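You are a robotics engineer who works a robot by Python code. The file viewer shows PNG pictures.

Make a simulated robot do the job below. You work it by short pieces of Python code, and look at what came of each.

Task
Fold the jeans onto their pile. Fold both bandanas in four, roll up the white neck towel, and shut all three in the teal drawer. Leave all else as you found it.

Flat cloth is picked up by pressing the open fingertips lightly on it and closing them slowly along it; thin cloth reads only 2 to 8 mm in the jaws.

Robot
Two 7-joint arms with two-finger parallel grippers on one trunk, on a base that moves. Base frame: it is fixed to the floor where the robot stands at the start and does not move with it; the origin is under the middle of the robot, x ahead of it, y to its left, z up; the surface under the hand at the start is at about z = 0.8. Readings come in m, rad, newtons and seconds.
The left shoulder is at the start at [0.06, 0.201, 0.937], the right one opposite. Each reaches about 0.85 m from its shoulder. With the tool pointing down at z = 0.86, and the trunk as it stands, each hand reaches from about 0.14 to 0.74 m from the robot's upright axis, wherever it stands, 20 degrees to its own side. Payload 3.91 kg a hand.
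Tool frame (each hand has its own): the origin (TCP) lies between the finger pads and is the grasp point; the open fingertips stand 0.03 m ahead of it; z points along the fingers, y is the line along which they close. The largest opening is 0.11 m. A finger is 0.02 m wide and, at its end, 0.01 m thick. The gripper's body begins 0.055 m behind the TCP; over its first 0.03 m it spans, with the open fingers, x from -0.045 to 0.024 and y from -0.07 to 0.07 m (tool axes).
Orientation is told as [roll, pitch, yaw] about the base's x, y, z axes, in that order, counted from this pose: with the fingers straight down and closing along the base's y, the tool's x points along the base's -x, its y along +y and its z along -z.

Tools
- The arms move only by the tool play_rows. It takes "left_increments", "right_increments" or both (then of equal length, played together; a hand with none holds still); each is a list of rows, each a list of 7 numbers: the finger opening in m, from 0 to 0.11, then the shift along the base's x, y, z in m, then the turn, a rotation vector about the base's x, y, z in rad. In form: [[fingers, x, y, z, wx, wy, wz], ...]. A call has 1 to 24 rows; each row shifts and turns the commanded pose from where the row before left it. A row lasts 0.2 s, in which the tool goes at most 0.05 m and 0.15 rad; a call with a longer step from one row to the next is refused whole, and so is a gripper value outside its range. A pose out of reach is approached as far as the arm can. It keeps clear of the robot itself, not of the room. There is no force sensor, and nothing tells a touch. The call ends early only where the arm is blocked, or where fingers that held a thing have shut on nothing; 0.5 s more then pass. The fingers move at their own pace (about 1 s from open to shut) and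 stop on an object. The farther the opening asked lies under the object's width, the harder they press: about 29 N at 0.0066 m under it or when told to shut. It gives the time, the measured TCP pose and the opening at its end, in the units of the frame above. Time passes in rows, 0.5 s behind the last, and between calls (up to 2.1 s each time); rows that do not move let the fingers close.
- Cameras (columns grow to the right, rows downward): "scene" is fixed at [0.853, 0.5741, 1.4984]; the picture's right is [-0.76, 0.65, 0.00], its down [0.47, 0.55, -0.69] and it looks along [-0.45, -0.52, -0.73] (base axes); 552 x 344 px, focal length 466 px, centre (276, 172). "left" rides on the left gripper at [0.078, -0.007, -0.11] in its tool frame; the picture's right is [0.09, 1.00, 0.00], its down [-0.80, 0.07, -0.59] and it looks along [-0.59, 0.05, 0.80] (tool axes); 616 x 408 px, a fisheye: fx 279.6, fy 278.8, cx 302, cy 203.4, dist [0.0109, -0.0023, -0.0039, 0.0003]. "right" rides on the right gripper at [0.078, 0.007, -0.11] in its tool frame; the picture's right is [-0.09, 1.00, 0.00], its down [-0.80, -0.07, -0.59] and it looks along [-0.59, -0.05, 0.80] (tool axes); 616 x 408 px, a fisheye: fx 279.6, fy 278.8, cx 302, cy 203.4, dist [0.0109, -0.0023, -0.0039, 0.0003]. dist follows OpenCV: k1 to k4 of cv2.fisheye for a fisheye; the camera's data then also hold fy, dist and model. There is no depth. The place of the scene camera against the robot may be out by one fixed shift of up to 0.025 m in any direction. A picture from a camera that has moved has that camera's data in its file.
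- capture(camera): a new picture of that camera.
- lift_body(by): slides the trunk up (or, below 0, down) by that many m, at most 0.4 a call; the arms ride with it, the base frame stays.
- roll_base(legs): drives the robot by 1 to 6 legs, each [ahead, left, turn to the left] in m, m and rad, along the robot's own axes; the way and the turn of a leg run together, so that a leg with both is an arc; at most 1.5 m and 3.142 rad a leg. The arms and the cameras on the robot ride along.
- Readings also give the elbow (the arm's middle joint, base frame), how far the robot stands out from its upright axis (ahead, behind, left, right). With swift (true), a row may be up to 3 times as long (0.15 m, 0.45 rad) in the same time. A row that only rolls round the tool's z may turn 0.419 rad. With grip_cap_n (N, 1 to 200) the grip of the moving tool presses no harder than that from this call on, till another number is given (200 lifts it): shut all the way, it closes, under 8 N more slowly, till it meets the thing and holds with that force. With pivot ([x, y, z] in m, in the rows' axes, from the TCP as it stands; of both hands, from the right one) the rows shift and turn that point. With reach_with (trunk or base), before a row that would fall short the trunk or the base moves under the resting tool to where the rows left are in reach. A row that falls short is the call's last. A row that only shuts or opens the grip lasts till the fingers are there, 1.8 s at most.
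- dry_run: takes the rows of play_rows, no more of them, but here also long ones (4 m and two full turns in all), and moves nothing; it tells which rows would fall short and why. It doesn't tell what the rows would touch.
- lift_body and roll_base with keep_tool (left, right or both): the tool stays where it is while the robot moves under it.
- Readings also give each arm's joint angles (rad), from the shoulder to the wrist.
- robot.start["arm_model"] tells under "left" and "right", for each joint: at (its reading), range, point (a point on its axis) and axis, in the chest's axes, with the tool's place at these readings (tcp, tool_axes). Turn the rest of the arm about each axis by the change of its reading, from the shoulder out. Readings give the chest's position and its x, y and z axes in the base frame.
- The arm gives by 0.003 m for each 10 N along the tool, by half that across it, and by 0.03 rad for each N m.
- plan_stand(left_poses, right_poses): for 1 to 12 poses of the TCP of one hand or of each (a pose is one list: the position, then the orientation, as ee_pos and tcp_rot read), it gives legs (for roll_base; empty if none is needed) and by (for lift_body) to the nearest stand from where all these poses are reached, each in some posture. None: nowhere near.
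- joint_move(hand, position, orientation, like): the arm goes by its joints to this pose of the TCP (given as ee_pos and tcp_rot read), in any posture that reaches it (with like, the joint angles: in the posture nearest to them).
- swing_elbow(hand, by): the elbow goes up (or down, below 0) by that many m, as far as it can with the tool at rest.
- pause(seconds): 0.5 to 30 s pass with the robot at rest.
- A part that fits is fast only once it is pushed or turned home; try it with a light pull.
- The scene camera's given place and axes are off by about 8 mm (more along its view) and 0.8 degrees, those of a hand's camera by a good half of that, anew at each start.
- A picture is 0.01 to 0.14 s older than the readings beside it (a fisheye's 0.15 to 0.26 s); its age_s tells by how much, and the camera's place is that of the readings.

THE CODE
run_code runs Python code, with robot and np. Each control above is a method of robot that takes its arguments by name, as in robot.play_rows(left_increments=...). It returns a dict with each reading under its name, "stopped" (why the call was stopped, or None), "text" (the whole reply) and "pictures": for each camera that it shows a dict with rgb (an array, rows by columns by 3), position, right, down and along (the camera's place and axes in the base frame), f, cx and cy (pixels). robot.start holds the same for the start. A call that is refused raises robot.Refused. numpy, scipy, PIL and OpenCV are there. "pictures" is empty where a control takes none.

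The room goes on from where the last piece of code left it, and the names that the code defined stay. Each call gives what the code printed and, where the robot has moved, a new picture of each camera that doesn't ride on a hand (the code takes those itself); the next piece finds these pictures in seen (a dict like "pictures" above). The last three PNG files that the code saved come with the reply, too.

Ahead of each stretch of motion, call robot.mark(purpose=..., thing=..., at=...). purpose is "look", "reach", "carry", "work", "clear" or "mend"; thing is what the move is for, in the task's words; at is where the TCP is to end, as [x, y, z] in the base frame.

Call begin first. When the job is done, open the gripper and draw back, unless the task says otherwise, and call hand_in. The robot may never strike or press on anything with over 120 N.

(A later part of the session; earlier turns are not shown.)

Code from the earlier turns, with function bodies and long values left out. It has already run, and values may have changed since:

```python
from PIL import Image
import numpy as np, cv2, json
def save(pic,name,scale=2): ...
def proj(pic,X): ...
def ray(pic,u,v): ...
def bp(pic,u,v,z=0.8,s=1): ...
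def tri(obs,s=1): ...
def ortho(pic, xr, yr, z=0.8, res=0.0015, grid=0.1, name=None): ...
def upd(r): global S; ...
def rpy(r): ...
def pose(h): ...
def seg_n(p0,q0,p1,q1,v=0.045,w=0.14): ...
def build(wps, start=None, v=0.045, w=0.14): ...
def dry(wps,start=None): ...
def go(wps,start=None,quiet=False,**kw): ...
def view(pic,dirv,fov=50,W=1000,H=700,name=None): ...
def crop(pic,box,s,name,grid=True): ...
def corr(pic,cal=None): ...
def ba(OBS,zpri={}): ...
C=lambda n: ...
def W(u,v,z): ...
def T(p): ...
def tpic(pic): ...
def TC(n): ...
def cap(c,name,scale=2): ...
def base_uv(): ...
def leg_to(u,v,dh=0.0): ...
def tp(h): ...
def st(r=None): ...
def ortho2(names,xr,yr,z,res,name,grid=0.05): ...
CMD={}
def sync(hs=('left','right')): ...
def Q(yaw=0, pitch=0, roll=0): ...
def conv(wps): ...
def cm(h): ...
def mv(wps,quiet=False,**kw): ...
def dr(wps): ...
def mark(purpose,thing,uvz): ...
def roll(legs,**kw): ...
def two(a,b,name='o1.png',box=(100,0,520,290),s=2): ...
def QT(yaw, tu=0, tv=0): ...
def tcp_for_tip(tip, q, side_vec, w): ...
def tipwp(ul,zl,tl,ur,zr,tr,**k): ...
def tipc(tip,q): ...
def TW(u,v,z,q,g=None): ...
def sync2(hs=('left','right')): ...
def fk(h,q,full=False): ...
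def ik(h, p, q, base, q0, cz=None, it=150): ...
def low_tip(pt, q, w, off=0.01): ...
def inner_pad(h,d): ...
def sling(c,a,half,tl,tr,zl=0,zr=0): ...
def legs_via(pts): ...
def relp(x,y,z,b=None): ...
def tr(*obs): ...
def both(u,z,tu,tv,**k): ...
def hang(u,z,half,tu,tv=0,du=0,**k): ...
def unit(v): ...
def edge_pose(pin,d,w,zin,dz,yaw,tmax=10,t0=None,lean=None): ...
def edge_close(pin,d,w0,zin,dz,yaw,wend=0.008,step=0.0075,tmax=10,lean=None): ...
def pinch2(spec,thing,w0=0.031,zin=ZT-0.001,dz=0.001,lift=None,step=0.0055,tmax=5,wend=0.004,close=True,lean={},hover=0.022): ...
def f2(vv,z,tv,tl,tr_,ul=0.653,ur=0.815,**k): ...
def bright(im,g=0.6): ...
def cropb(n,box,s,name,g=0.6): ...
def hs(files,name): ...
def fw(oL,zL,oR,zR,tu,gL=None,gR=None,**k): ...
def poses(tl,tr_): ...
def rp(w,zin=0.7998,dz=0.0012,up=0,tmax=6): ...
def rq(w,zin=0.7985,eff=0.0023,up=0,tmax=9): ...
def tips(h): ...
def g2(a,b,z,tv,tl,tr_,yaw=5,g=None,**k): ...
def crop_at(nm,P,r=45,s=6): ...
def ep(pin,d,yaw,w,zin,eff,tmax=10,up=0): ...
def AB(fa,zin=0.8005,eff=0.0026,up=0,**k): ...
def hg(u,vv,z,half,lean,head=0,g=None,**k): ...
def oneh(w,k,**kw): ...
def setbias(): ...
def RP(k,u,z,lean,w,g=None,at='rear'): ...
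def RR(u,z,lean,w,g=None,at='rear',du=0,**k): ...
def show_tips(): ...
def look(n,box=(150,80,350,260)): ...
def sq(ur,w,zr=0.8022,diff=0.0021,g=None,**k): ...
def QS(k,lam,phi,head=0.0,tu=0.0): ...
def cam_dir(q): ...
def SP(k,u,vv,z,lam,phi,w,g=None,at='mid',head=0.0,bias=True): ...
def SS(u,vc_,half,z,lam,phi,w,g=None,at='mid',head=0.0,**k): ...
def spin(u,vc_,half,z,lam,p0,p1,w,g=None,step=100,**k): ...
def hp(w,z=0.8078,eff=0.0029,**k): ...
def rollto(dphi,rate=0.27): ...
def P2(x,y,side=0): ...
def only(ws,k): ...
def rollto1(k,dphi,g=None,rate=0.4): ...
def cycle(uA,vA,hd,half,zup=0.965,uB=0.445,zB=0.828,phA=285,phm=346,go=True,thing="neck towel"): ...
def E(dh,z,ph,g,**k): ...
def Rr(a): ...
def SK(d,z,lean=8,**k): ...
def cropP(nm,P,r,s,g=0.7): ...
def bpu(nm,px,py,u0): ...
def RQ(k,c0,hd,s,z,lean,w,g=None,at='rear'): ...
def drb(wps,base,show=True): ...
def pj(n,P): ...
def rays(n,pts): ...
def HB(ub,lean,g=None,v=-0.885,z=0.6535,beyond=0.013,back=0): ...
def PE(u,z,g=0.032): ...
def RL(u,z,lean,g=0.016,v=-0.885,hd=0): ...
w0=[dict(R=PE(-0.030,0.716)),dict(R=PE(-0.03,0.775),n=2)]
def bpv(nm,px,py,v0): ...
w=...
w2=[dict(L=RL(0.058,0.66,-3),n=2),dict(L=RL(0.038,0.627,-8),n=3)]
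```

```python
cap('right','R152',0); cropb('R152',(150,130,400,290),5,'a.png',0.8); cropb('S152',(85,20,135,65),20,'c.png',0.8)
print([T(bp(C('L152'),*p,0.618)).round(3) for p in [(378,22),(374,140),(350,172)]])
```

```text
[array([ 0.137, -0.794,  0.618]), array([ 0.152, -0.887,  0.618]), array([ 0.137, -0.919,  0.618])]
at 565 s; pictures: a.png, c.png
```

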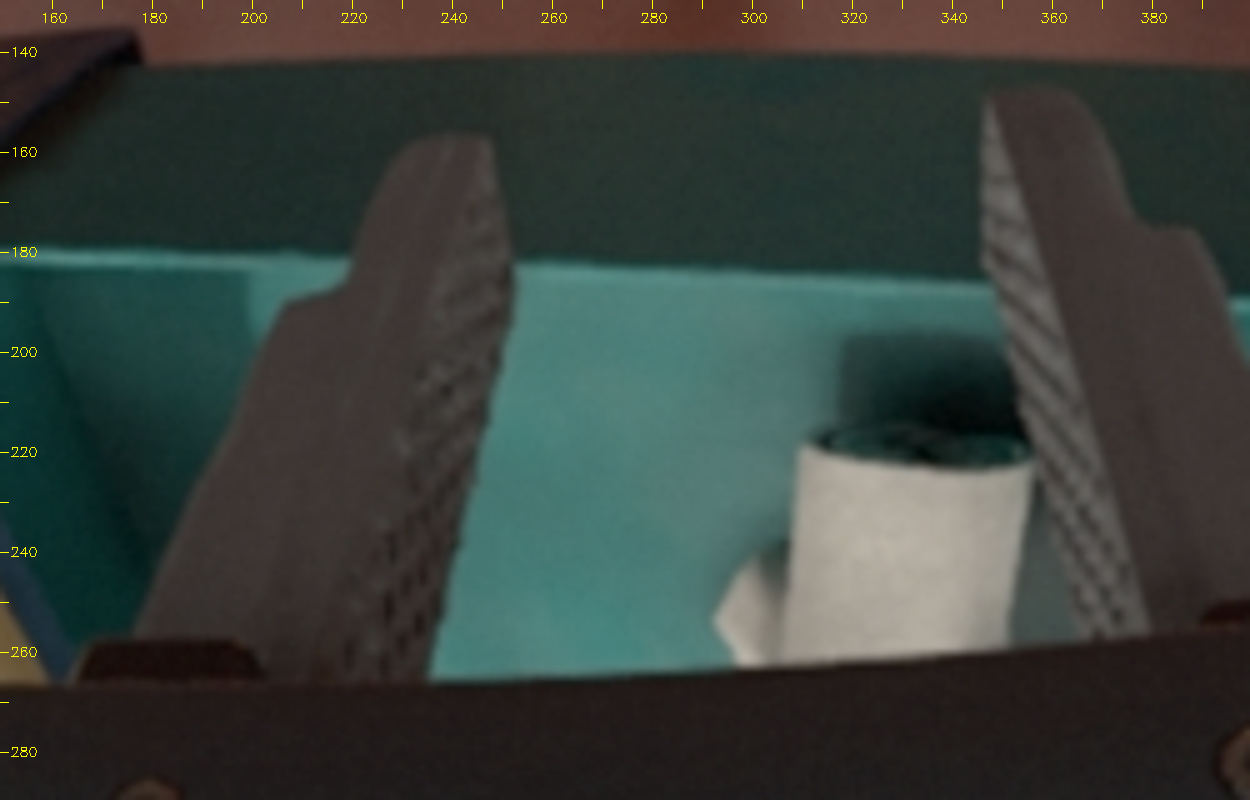

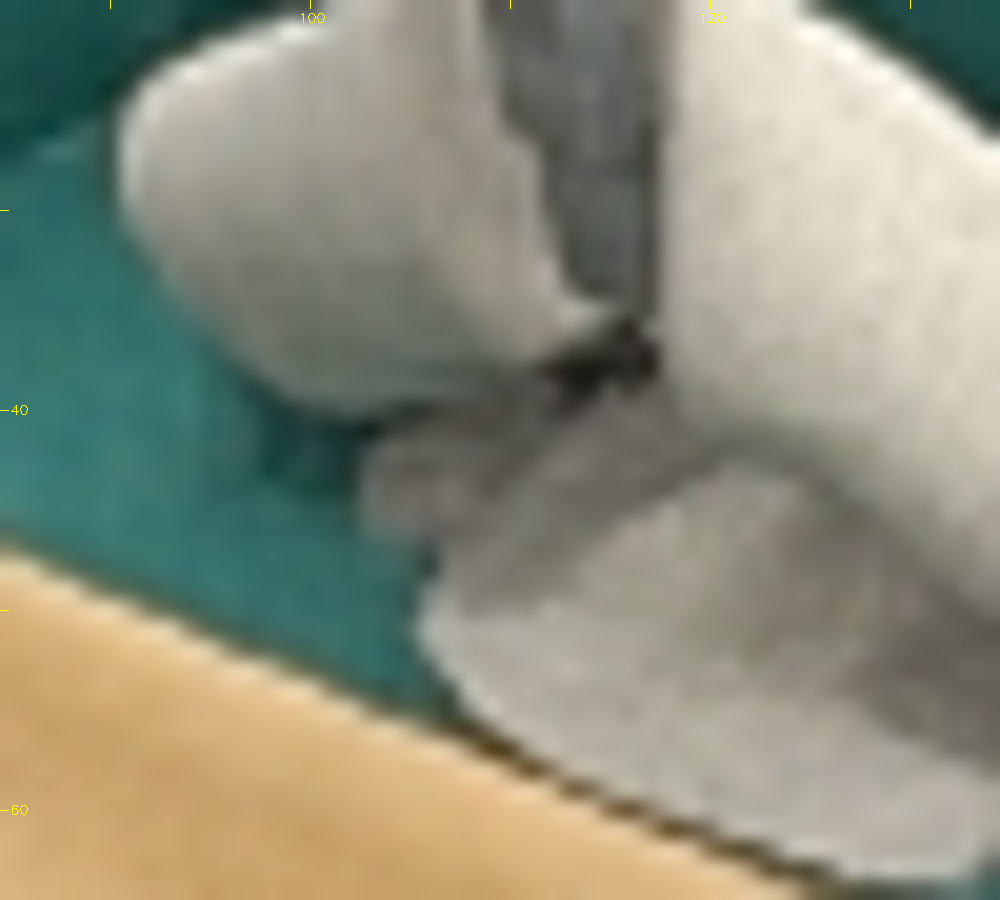

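```python
mv(w2)
cap('left','L153',0); cap('scene','S153',0); cap('right','R153',0); cropb('L153',(0,0,616,408),2,'b.png',0.7); cropb('S153',(50,0,200,90),7,'c.png',0.9); cropb('R153',(200,130,450,290),5,'a.png',0.7)
```

```text
t 566.3 stopped None base uv [-0.4101 -0.827  -0.0003] chest z 1.1186
  left [ 0.0445 -0.8854  0.6623] [-0.134  -0.005  -1.5723] w 0.0189 q [-0.337, 1.67, 0.03, 1.112, -0.501, 0.672, -0.771] el [-0.03 -0.74  1.13]
  right [ 0.0553 -1.1977  0.8801] [-0.206   0.002   1.5747] w 0.05 q [-0.143, 0.827, -0.815, 1.827, -2.304, -0.445, 0.426] el [-0.1  -1.07  1.35]
  err left [ 2.3652 -0.3903  5.592 ] mm 0.008
at 566 s; pictures: scene, b.png, c.png, a.png
```

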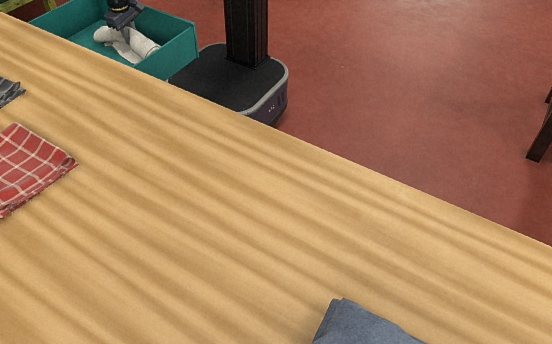

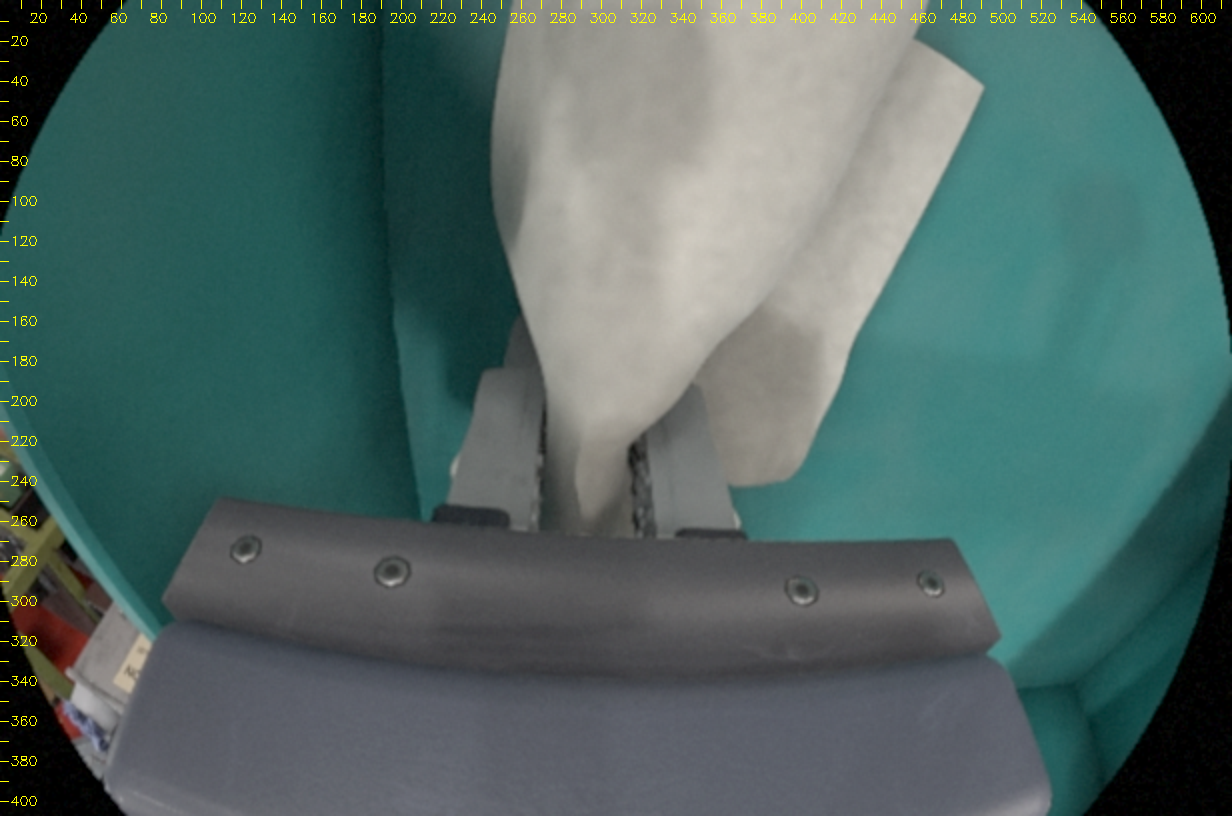

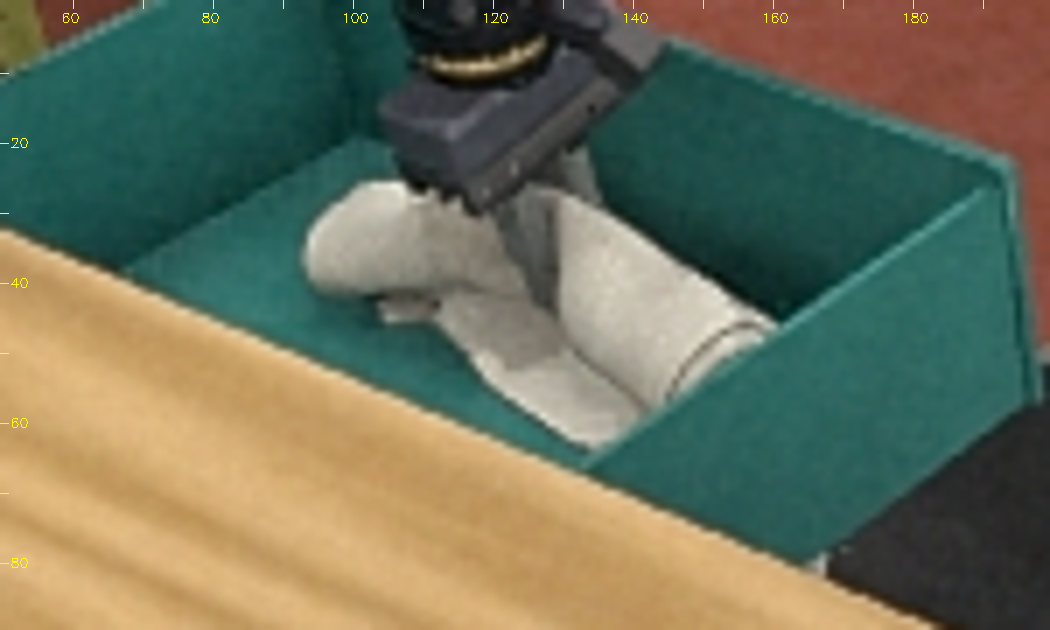

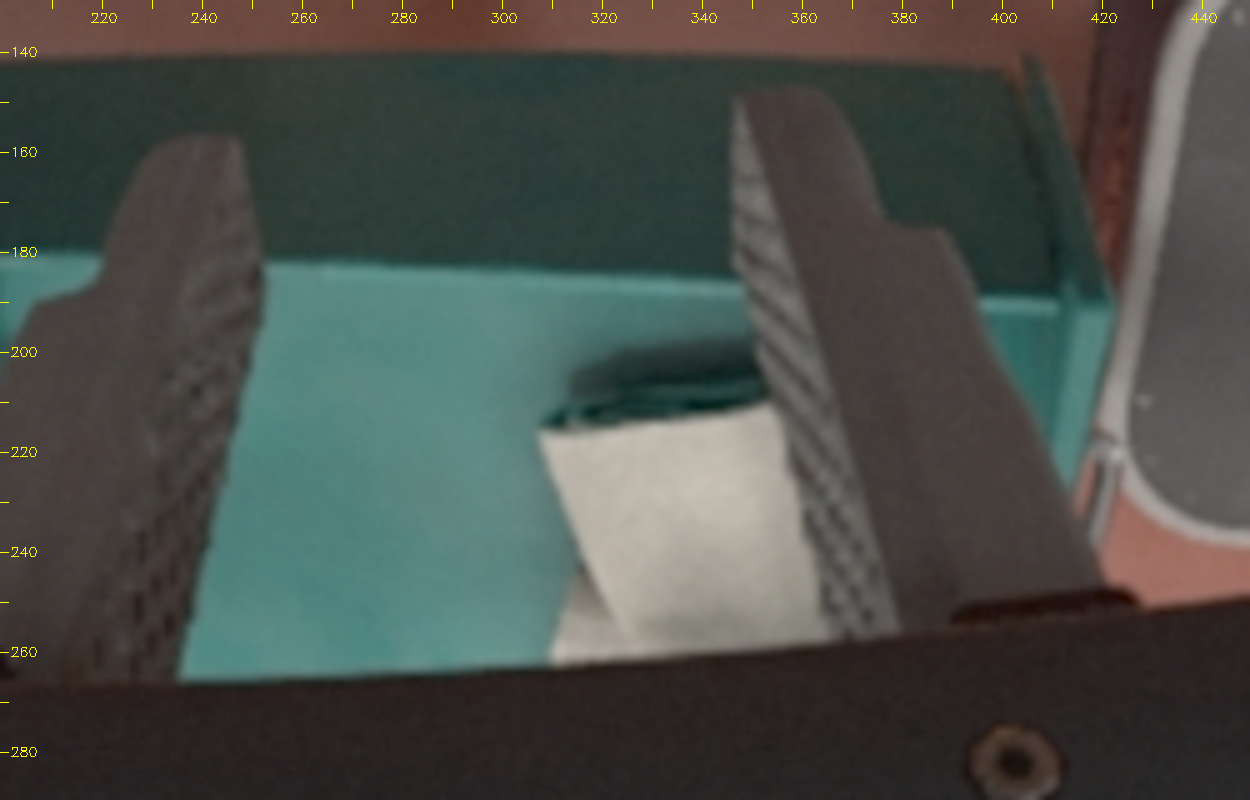

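```python
w=[dict(L=RL(0.041,0.634,-8,0.065),n=1),dict(L=RL(0.042,0.636,-8,0.065),n=2),dict(L=RL(0.05,0.70,-5,0.065),n=3),dict(L=RL(0.07,0.77,0,0.065,v=-0.86))]
if dr(w):
    mark("clear","white neck towel",RL(0.07,0.77,0,v=-0.86)[0]); mv(w)
cap('left','L154',0); cap('scene','S154',0); cap('right','R154',0); cropb('L154',(0,0,616,408),2,'b.png',0.8); cropb('S154',(50,0,200,90),7,'c.png',0.9); cropb('R154',(200,130,450,290),5,'a.png',0.7)
```

```text
every row is in reach
t 568.9 stopped None base uv [-0.4101 -0.827  -0.0003] chest z 1.1182
  left [ 0.0699 -0.8604  0.8   ] [ 0.      0.003  -1.5723] w 0.0649 q [-0.422, 1.278, -0.014, 1.435, -0.529, 0.644, -0.7] el [-0.05 -0.72  1.26]
  right [ 0.0556 -1.1979  0.88  ] [-0.206   0.002   1.5747] w 0.05 q [-0.145, 0.826, -0.817, 1.829, -2.304, -0.445, 0.426] el [-0.1  -1.07  1.35]
  err left [-0.1294 -0.4418  0.    ] mm 0.003
at 569 s; pictures: scene, b.png, c.png, a.png
```

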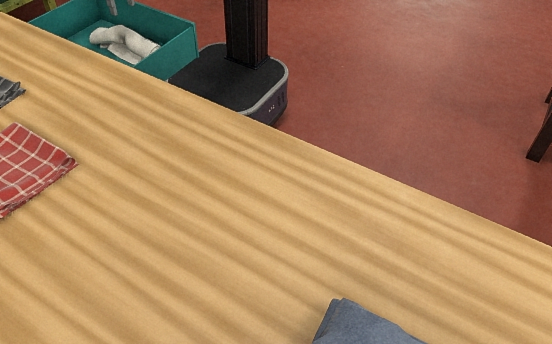

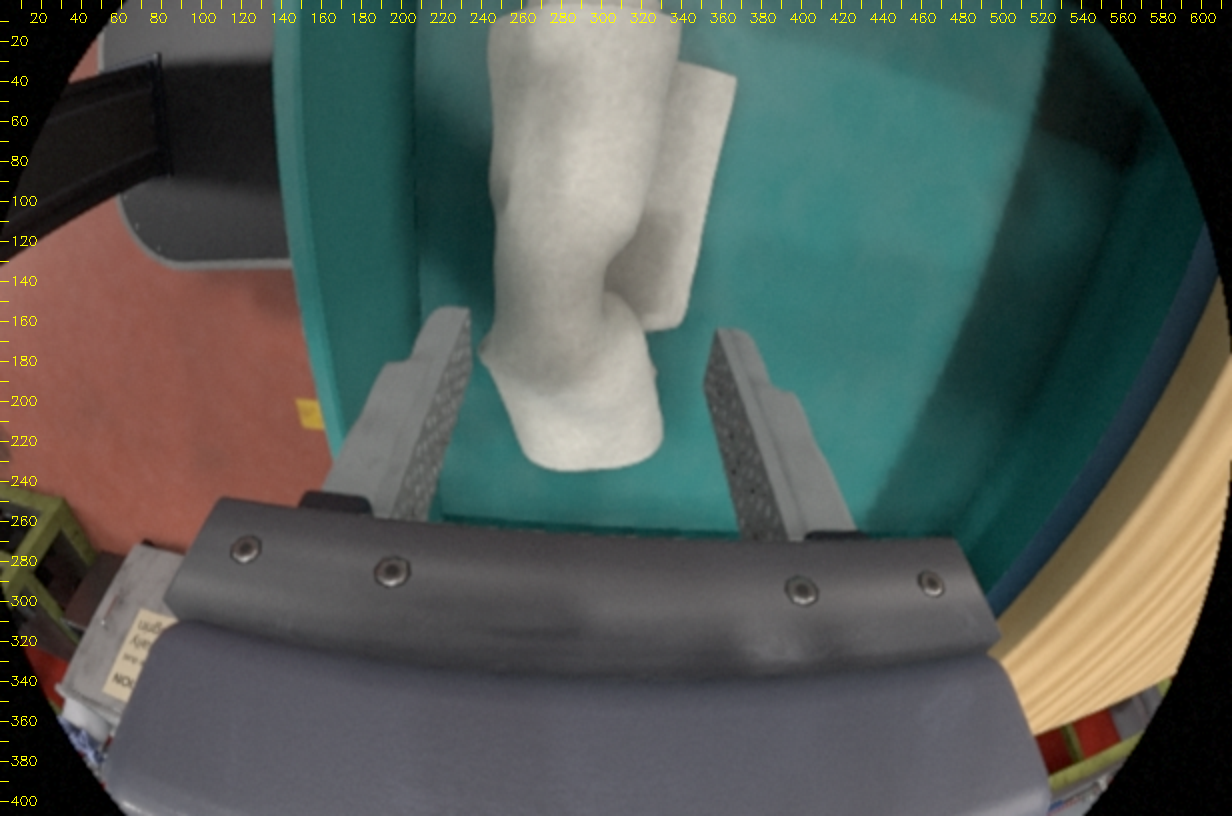

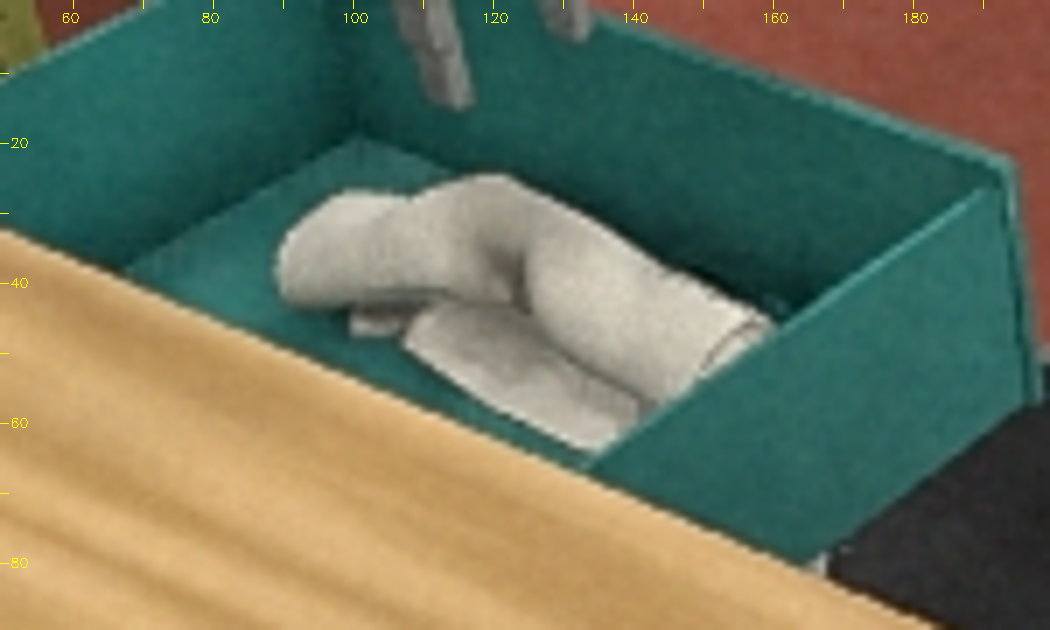

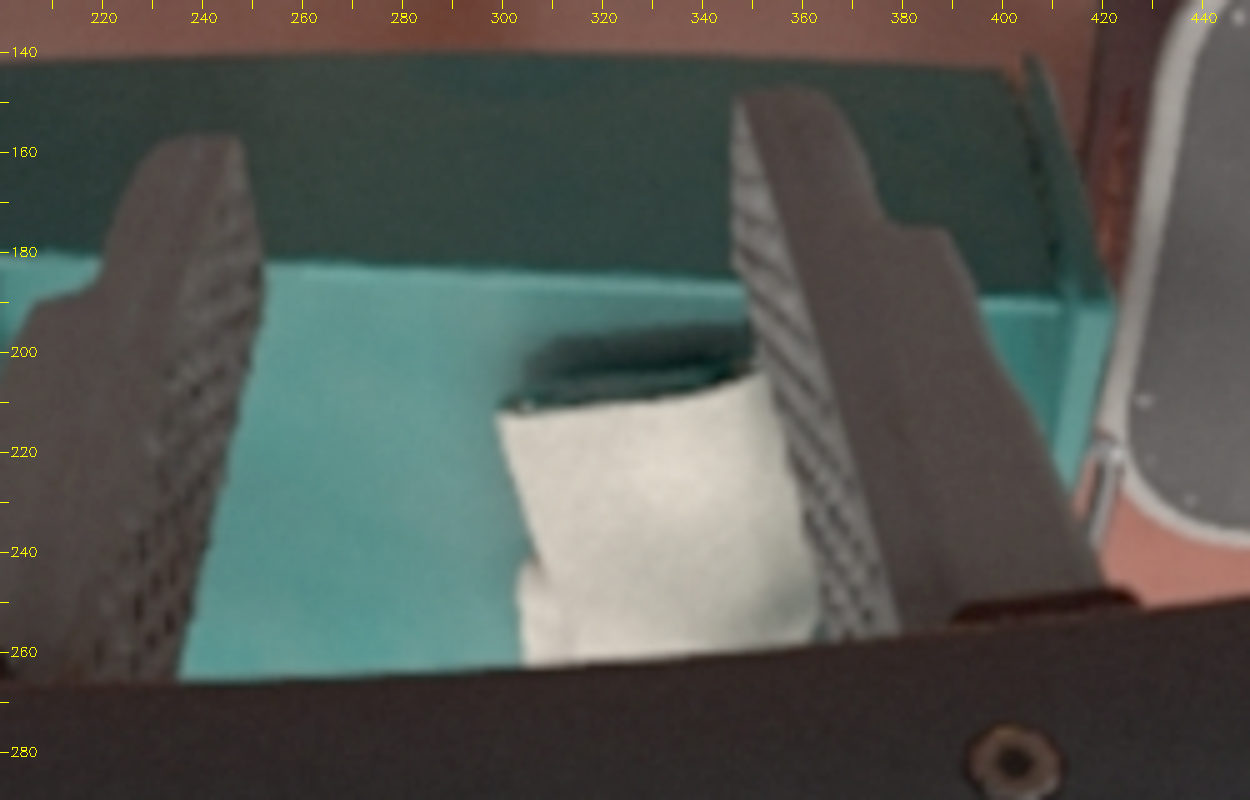

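```python
ims=[ortho(TC(n),(-0.08,0.25),(-1.13,-0.64),z,0.0007,0.05) for n,z in (('L154',0.645),('S154',0.645))]
Image.fromarray(np.vstack(ims)).save('a.png')
print('hump',tr(('L154',278,150),('S154',120,27)))
print('lip corner',tr(('L154',367,38),('S154',135,64)), 'lip right',tr(('L154',341,161),('S154',107.5,48.5)))
print('right end front',tr(('L154',330,220),('R154',299,212)))
```

```text
hump (array([ 0.0593, -0.8855,  0.6954]), array([0.005, 0.005]))
lip corner (array([ 0.1281, -0.7832,  0.6299]), array([0.0017, 0.0017])) lip right (array([ 0.1199, -0.9113,  0.6405]), array([0.0035, 0.0035]))
right end front (array([ 0.1234, -0.9972,  0.6407]), array([0.0009, 0.0009]))
at 569 s; pictures: a.png
```

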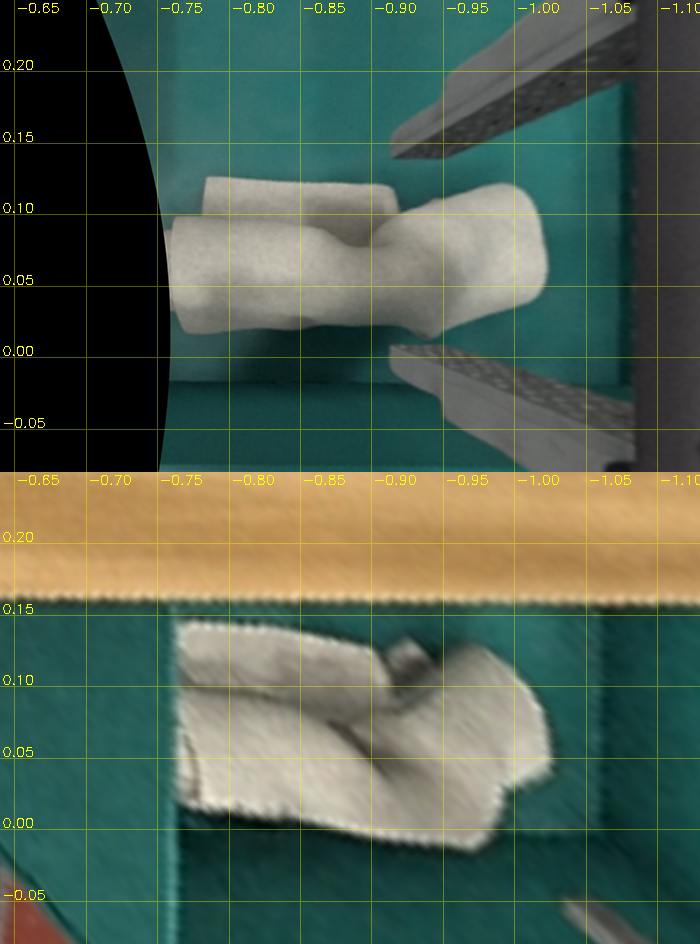

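```python
def RRt(u,z,lean,g,v=-0.975,hd=0):
    h=np.radians(hd); return TW(u,v,z,QT(hd+90,lean*np.cos(h),lean*np.sin(h)),g)
w=[dict(L=RL(0.06,0.75,0,0.095,v=-0.81),R=RRt(0.075,0.79,4,0.098,v=-1.06,hd=7)),dict(L=RL(0.058,0.70,0,0.095,v=-0.805),R=RRt(0.074,0.70,0,0.098,hd=12))]
w2=[dict(L=RL(0.058,0.630,0,0.095,v=-0.805),R=RRt(0.074,0.627,0,0.098,hd=12),n=3)]
if dr(w+w2):
    mark("mend","white neck towel",RL(0.058,0.63,0,v=-0.805)[0]); mv(w)
cap('left','L155',0); cap('scene','S155',0); cap('right','R155',0); two('L155','R155',box=(100,0,520,290)); cropb('S155',(50,0,200,90),7,'c.png',0.9)
```

```text
every row is in reach
t 571.5 stopped None base uv [-0.4101 -0.827  -0.0003] chest z 1.1188
  left [ 0.057  -0.8049  0.7294] [-0.002   0.003  -1.5723] w 0.0949 q [-0.326, 1.375, -0.093, 1.491, -0.592, 0.452, -0.717] el [-0.03 -0.7   1.22]
  right [ 0.0738 -0.9753  0.7307] [-0.004   0.002   1.7777] w 0.0981 q [-0.468, 1.428, -0.695, 1.573, -2.255, -0.459, 0.824] el [-0.05 -0.9   1.22]
  err right [-0.1629 -0.2975  0.7   ] mm 0.005
  err left [-0.9581  0.092  -0.6   ] mm 0.004
at 572 s; pictures: scene, o1.png, c.png
```

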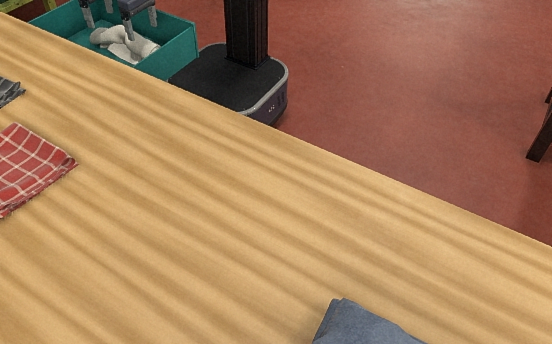

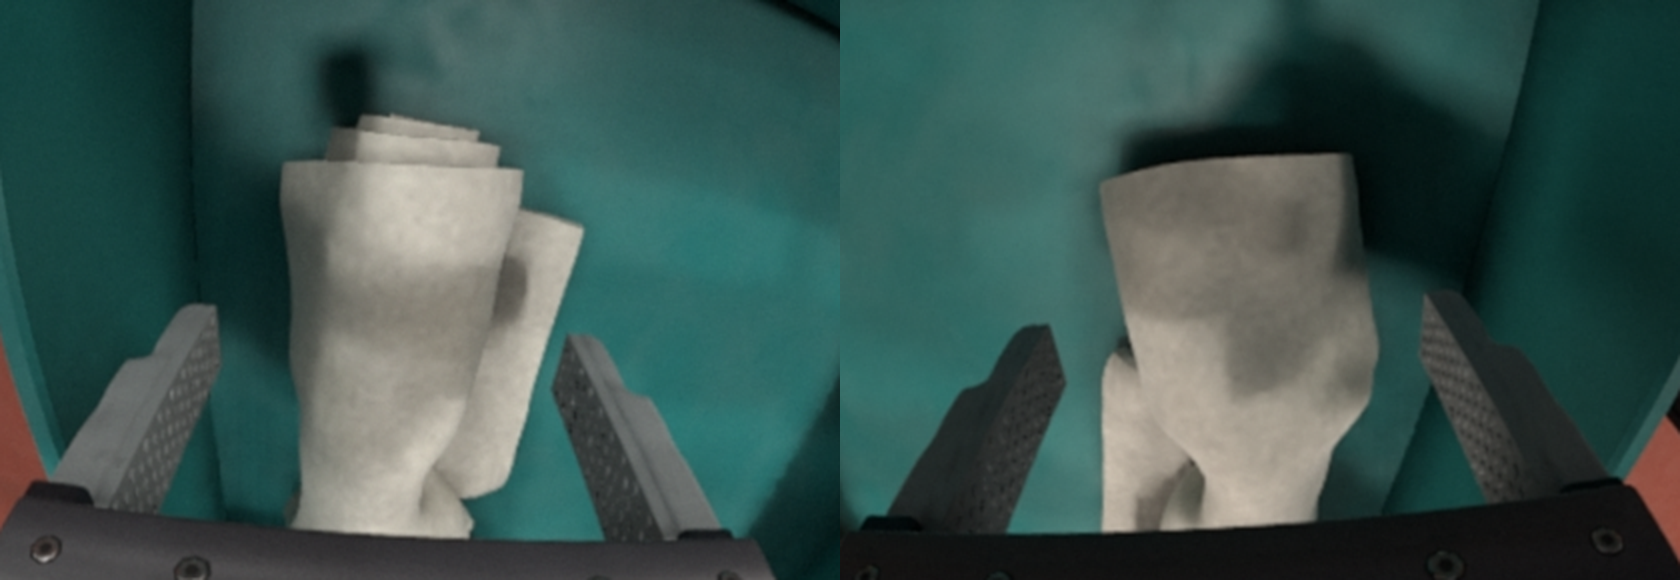

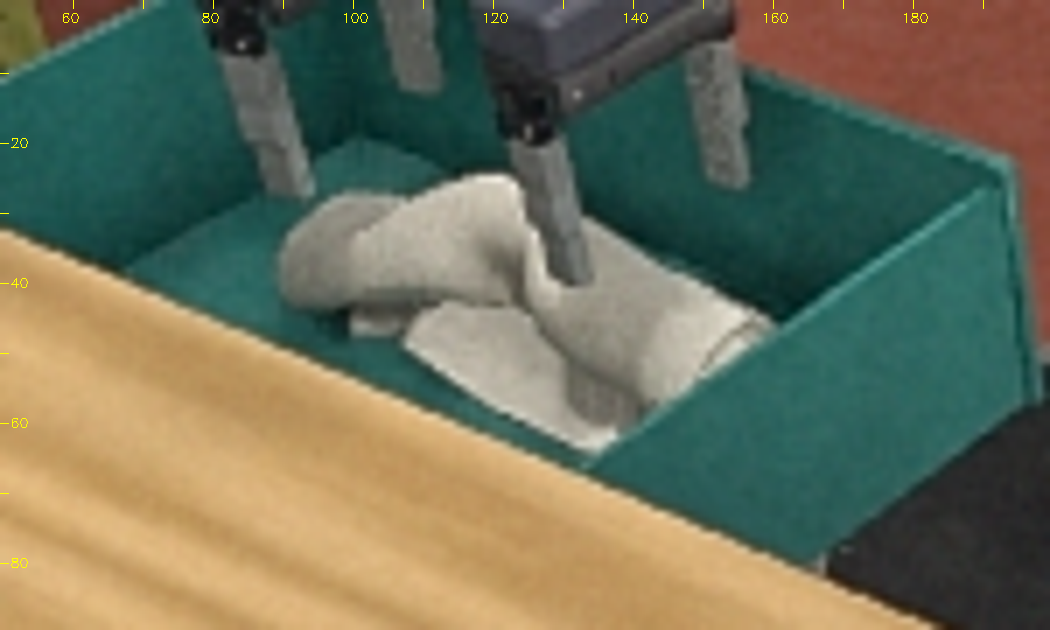

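```python
ortho2(['L155','R155'],[(-0.03,0.16)]*2,[(-0.92,-0.70),(-1.06,-0.86)],0.645,0.0003,'a.png',0.02)
show_tips()
```

```text
left w 0.0949 rear [ 0.0095 -0.8047  0.6995] front [ 0.1044 -0.8049  0.6993]
right w 0.0981 rear [ 0.026  -0.9854  0.7005] front [ 0.122  -0.9653  0.7009]
at 572 s; pictures: a.png
```

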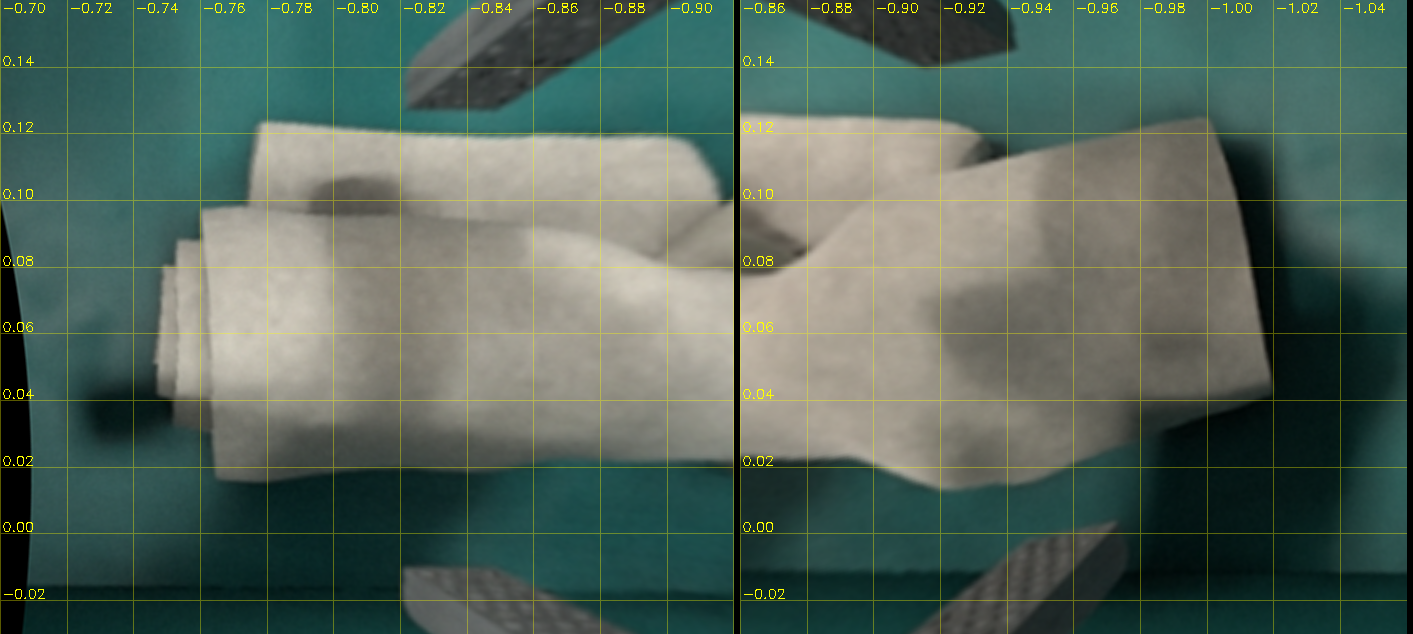

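```python
w2=[dict(L=RL(0.058,0.675,0,0.095,v=-0.805),R=RRt(0.071,0.675,0,0.108,v=-0.962,hd=14),n=2),dict(L=RL(0.058,0.630,0,0.095,v=-0.805),R=RRt(0.071,0.627,0,0.108,v=-0.962,hd=14),n=3)]
w3=[dict(L=RL(0.058,0.630,0,0.016,v=-0.805),R=RRt(0.071,0.627,0,0.016,v=-0.962,hd=14),n=8,ramp=True),dict(L=RL(0.058,0.630,0,0.016,v=-0.805),R=RRt(0.071,0.627,0,0.016,v=-0.962,hd=14),n=2)]
if dr(w2):
    mv(w2); 
    if max(abs(tp(h)[0][2]-cm(h)[0][2]) for h in CMD)<0.005: mv(w3)
cap('left','L156',0); cap('scene','S156',0); cap('right','R156',0); two('L156','R156',box=(100,0,520,290)); cropb('S156',(50,0,200,90),7,'c.png',0.9)
```

```text
every row is in reach
t 573.2 stopped None base uv [-0.4101 -0.827  -0.0013] chest z 1.1187
  left [ 0.0571 -0.8053  0.6596] [-0.002   0.003  -1.5723] w 0.0949 q [-0.286, 1.564, -0.115, 1.344, -0.606, 0.4, -0.716] el [-0.02 -0.72  1.15]
  right [ 0.0712 -0.9622  0.6576] [0.     0.     1.8127] w 0.1079 q [-0.4, 1.611, -0.644, 1.421, -2.21, -0.4, 0.801] el [-0.04 -0.9   1.15]
  err right [ 0.2488 -0.154   0.6   ] mm 0.002
  err left [-0.8659 -0.2566 -0.4   ] mm 0.004
t 582.8 stopped None base uv [-0.4101 -0.8271 -0.0013] chest z 1.1188
  left [ 0.0572 -0.8052  0.6601] [-0.004   0.002  -1.5753] w 0.0216 q [-0.283, 1.562, -0.112, 1.342, -0.607, 0.401, -0.723] el [-0.02 -0.71  1.15]
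  right [ 0.0706 -0.9624  0.6582] [0.     0.     1.8137] w 0.021 q [-0.401, 1.611, -0.644, 1.422, -2.206, -0.401, 0.796] el [-0.04 -0.9   1.15]
  err right [-0.3537 -0.3708  1.2   ] mm 0.001
  err left [-0.8336 -0.162   0.1   ] mm 0.006
at 583 s; pictures: scene, o1.png, c.png
```

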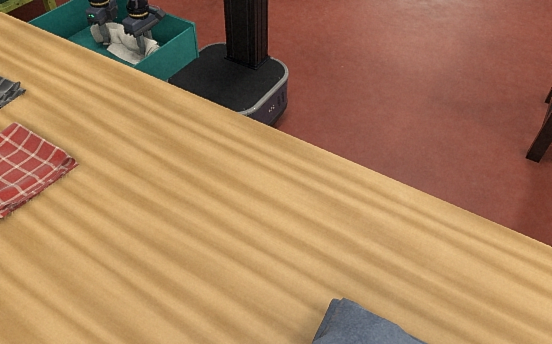

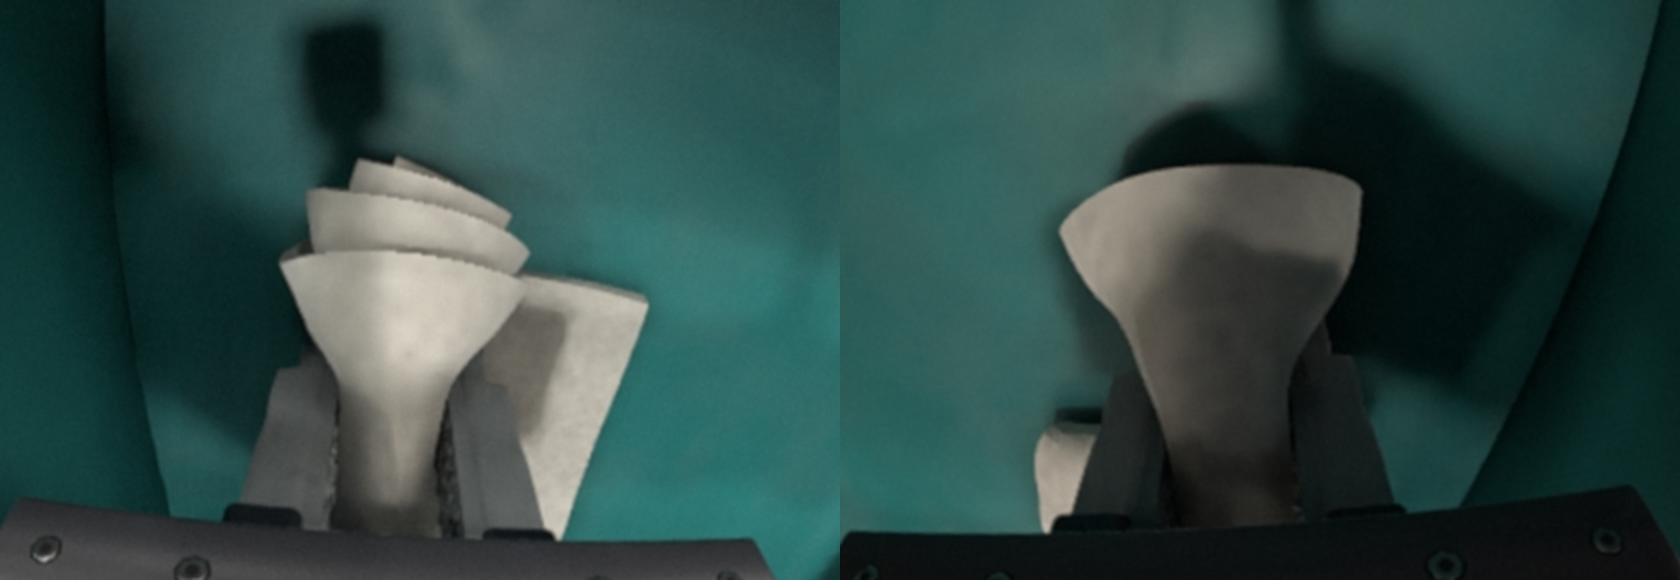

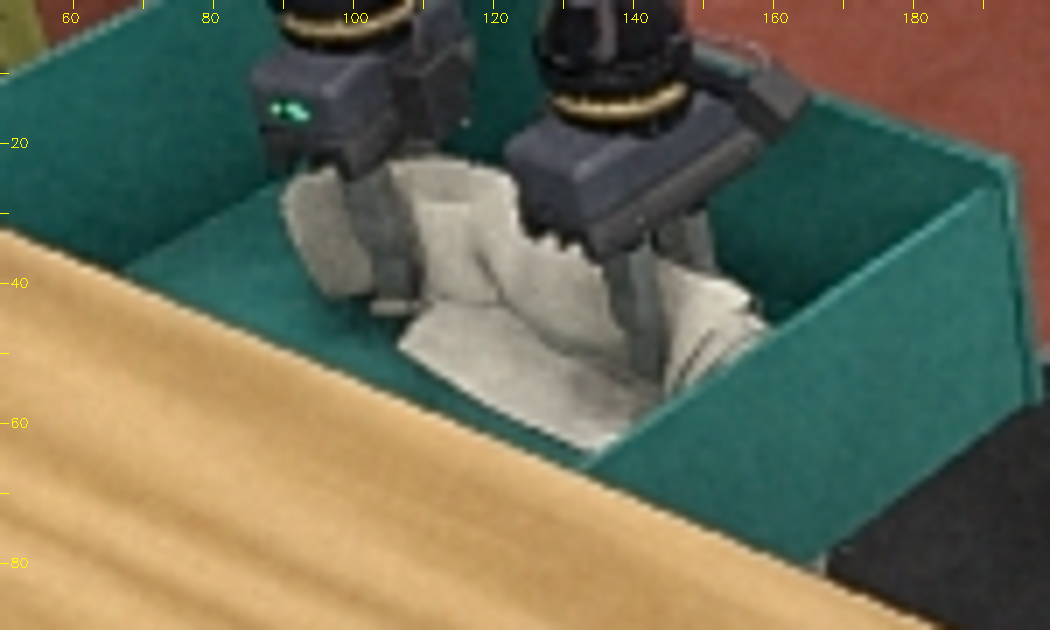

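```python
def R2(u,z,lean,g=0.016,vl=-0.80,vr=-0.969,**k): return dict(L=RL(u,z,lean,g,v=vl),R=RRt(u,z,lean,g,v=vr),**k)
w=[dict(L=RL(0.07,0.68,2,v=-0.802),R=RRt(0.075,0.68,2,0.016,v=-0.966,hd=6),n=3),R2(0.11,0.75,6,n=3),R2(0.17,0.77,10,n=2)]
if dr(w): mv(w)
cap('left','L157',0); cap('scene','S157',0); cap('right','R157',0); two('L157','R157',box=(100,0,520,290)); cropb('S157',(40,0,190,90),7,'c.png',0.9)
```

```text
every row is in reach
t 584.9 stopped None base uv [-0.4101 -0.827  -0.0013] chest z 1.1173
  left [ 0.164  -0.8005  0.8004] [ 0.175  -0.002  -1.5703] w 0.0212 q [-0.304, 1.279, -0.073, 1.3, -0.604, 0.567, -0.805] el [-0.04 -0.68  1.24]
  right [ 0.1641 -0.9683  0.8015] [-0.173   0.002   1.5727] w 0.0206 q [-0.548, 1.374, -0.846, 1.431, -2.232, -0.564, 1.082] el [-0.07 -0.89  1.24]
  err right [-0.6466  0.6699  1.9558] mm 0.003
  err left [-0.7637 -0.4707  0.8558] mm 0.002
at 585 s; pictures: scene, o1.png, c.png
```

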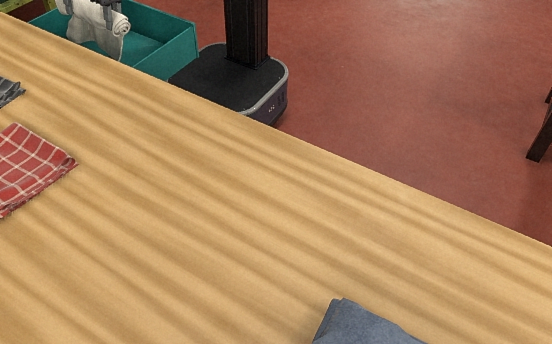

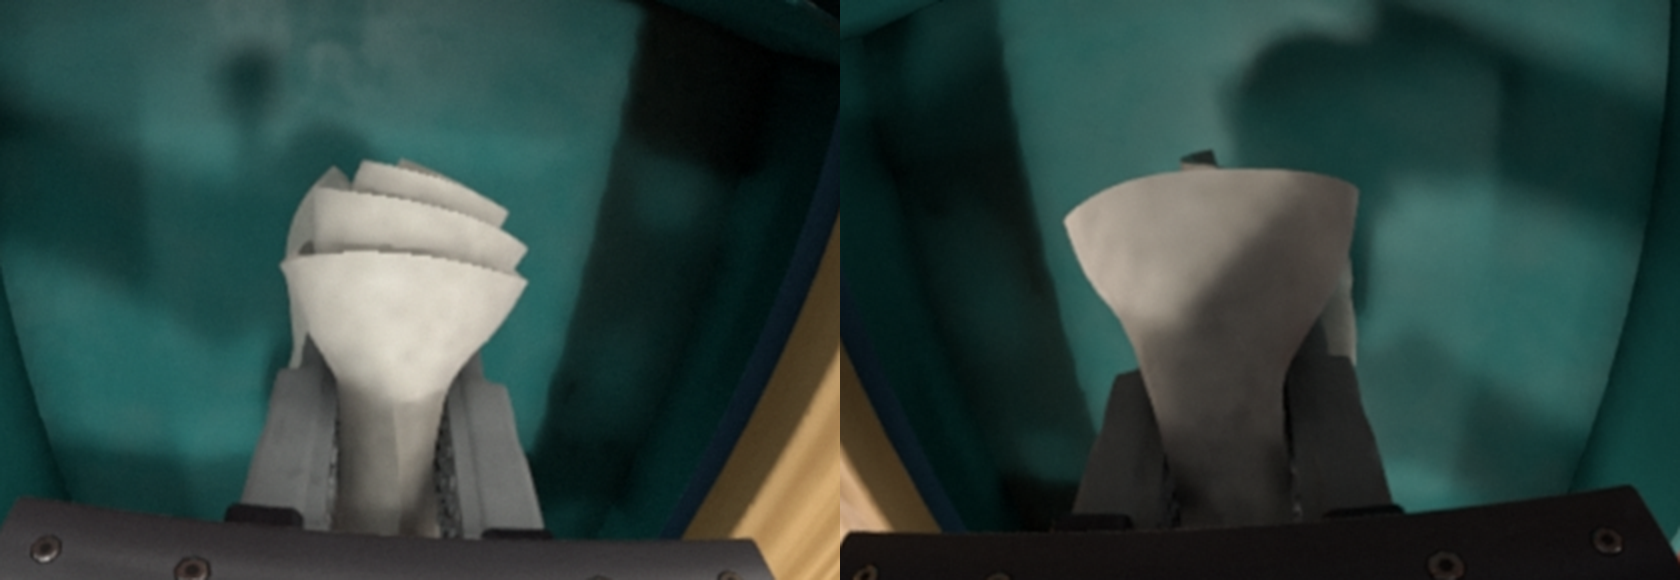

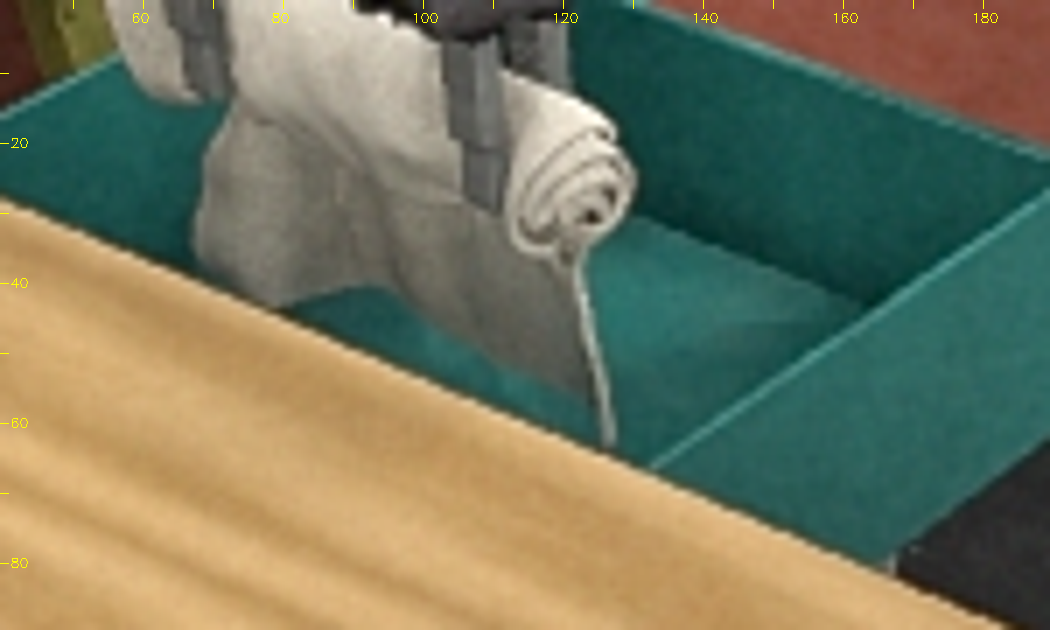

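```python
w=[R2(0.195,0.735,10,n=2),R2(0.16,0.685,8,n=3),R2(0.11,0.655,2,n=3),R2(0.06,0.642,-8,n=3),R2(0.021,0.634,-18,n=3)]
if dr(w):
    mark("mend","white neck towel",RL(0.021,0.634,-18,v=-0.80)[0]); mv(w)
cap('left','L158',0); cap('scene','S158',0); cap('right','R158',0); two('L158','R158',box=(100,0,520,290)); cropb('S158',(40,0,190,90),7,'c.png',0.9)
```

```text
every row is in reach
t 590.7 stopped None base uv [-0.4101 -0.827  -0.0013] chest z 1.1184
  left [ 0.0293 -0.801   0.664 ] [-0.304  -0.005  -1.5753] w 0.021 q [-0.129, 1.595, 0.063, 1.203, -0.51, 0.777, -0.942] el [-0.01 -0.67  1.13]
  right [ 0.0305 -0.9696  0.6644] [0.304  0.007  1.5697] w 0.0208 q [-0.443, 1.695, -0.792, 1.333, -2.283, -0.808, 1.176] el [-0.04 -0.88  1.13]
  err right [ 0.1908 -0.5605  1.8683] mm 0.012
  err left [-0.9648 -1.0291  1.4683] mm 0.012
at 591 s; pictures: scene, o1.png, c.png
```

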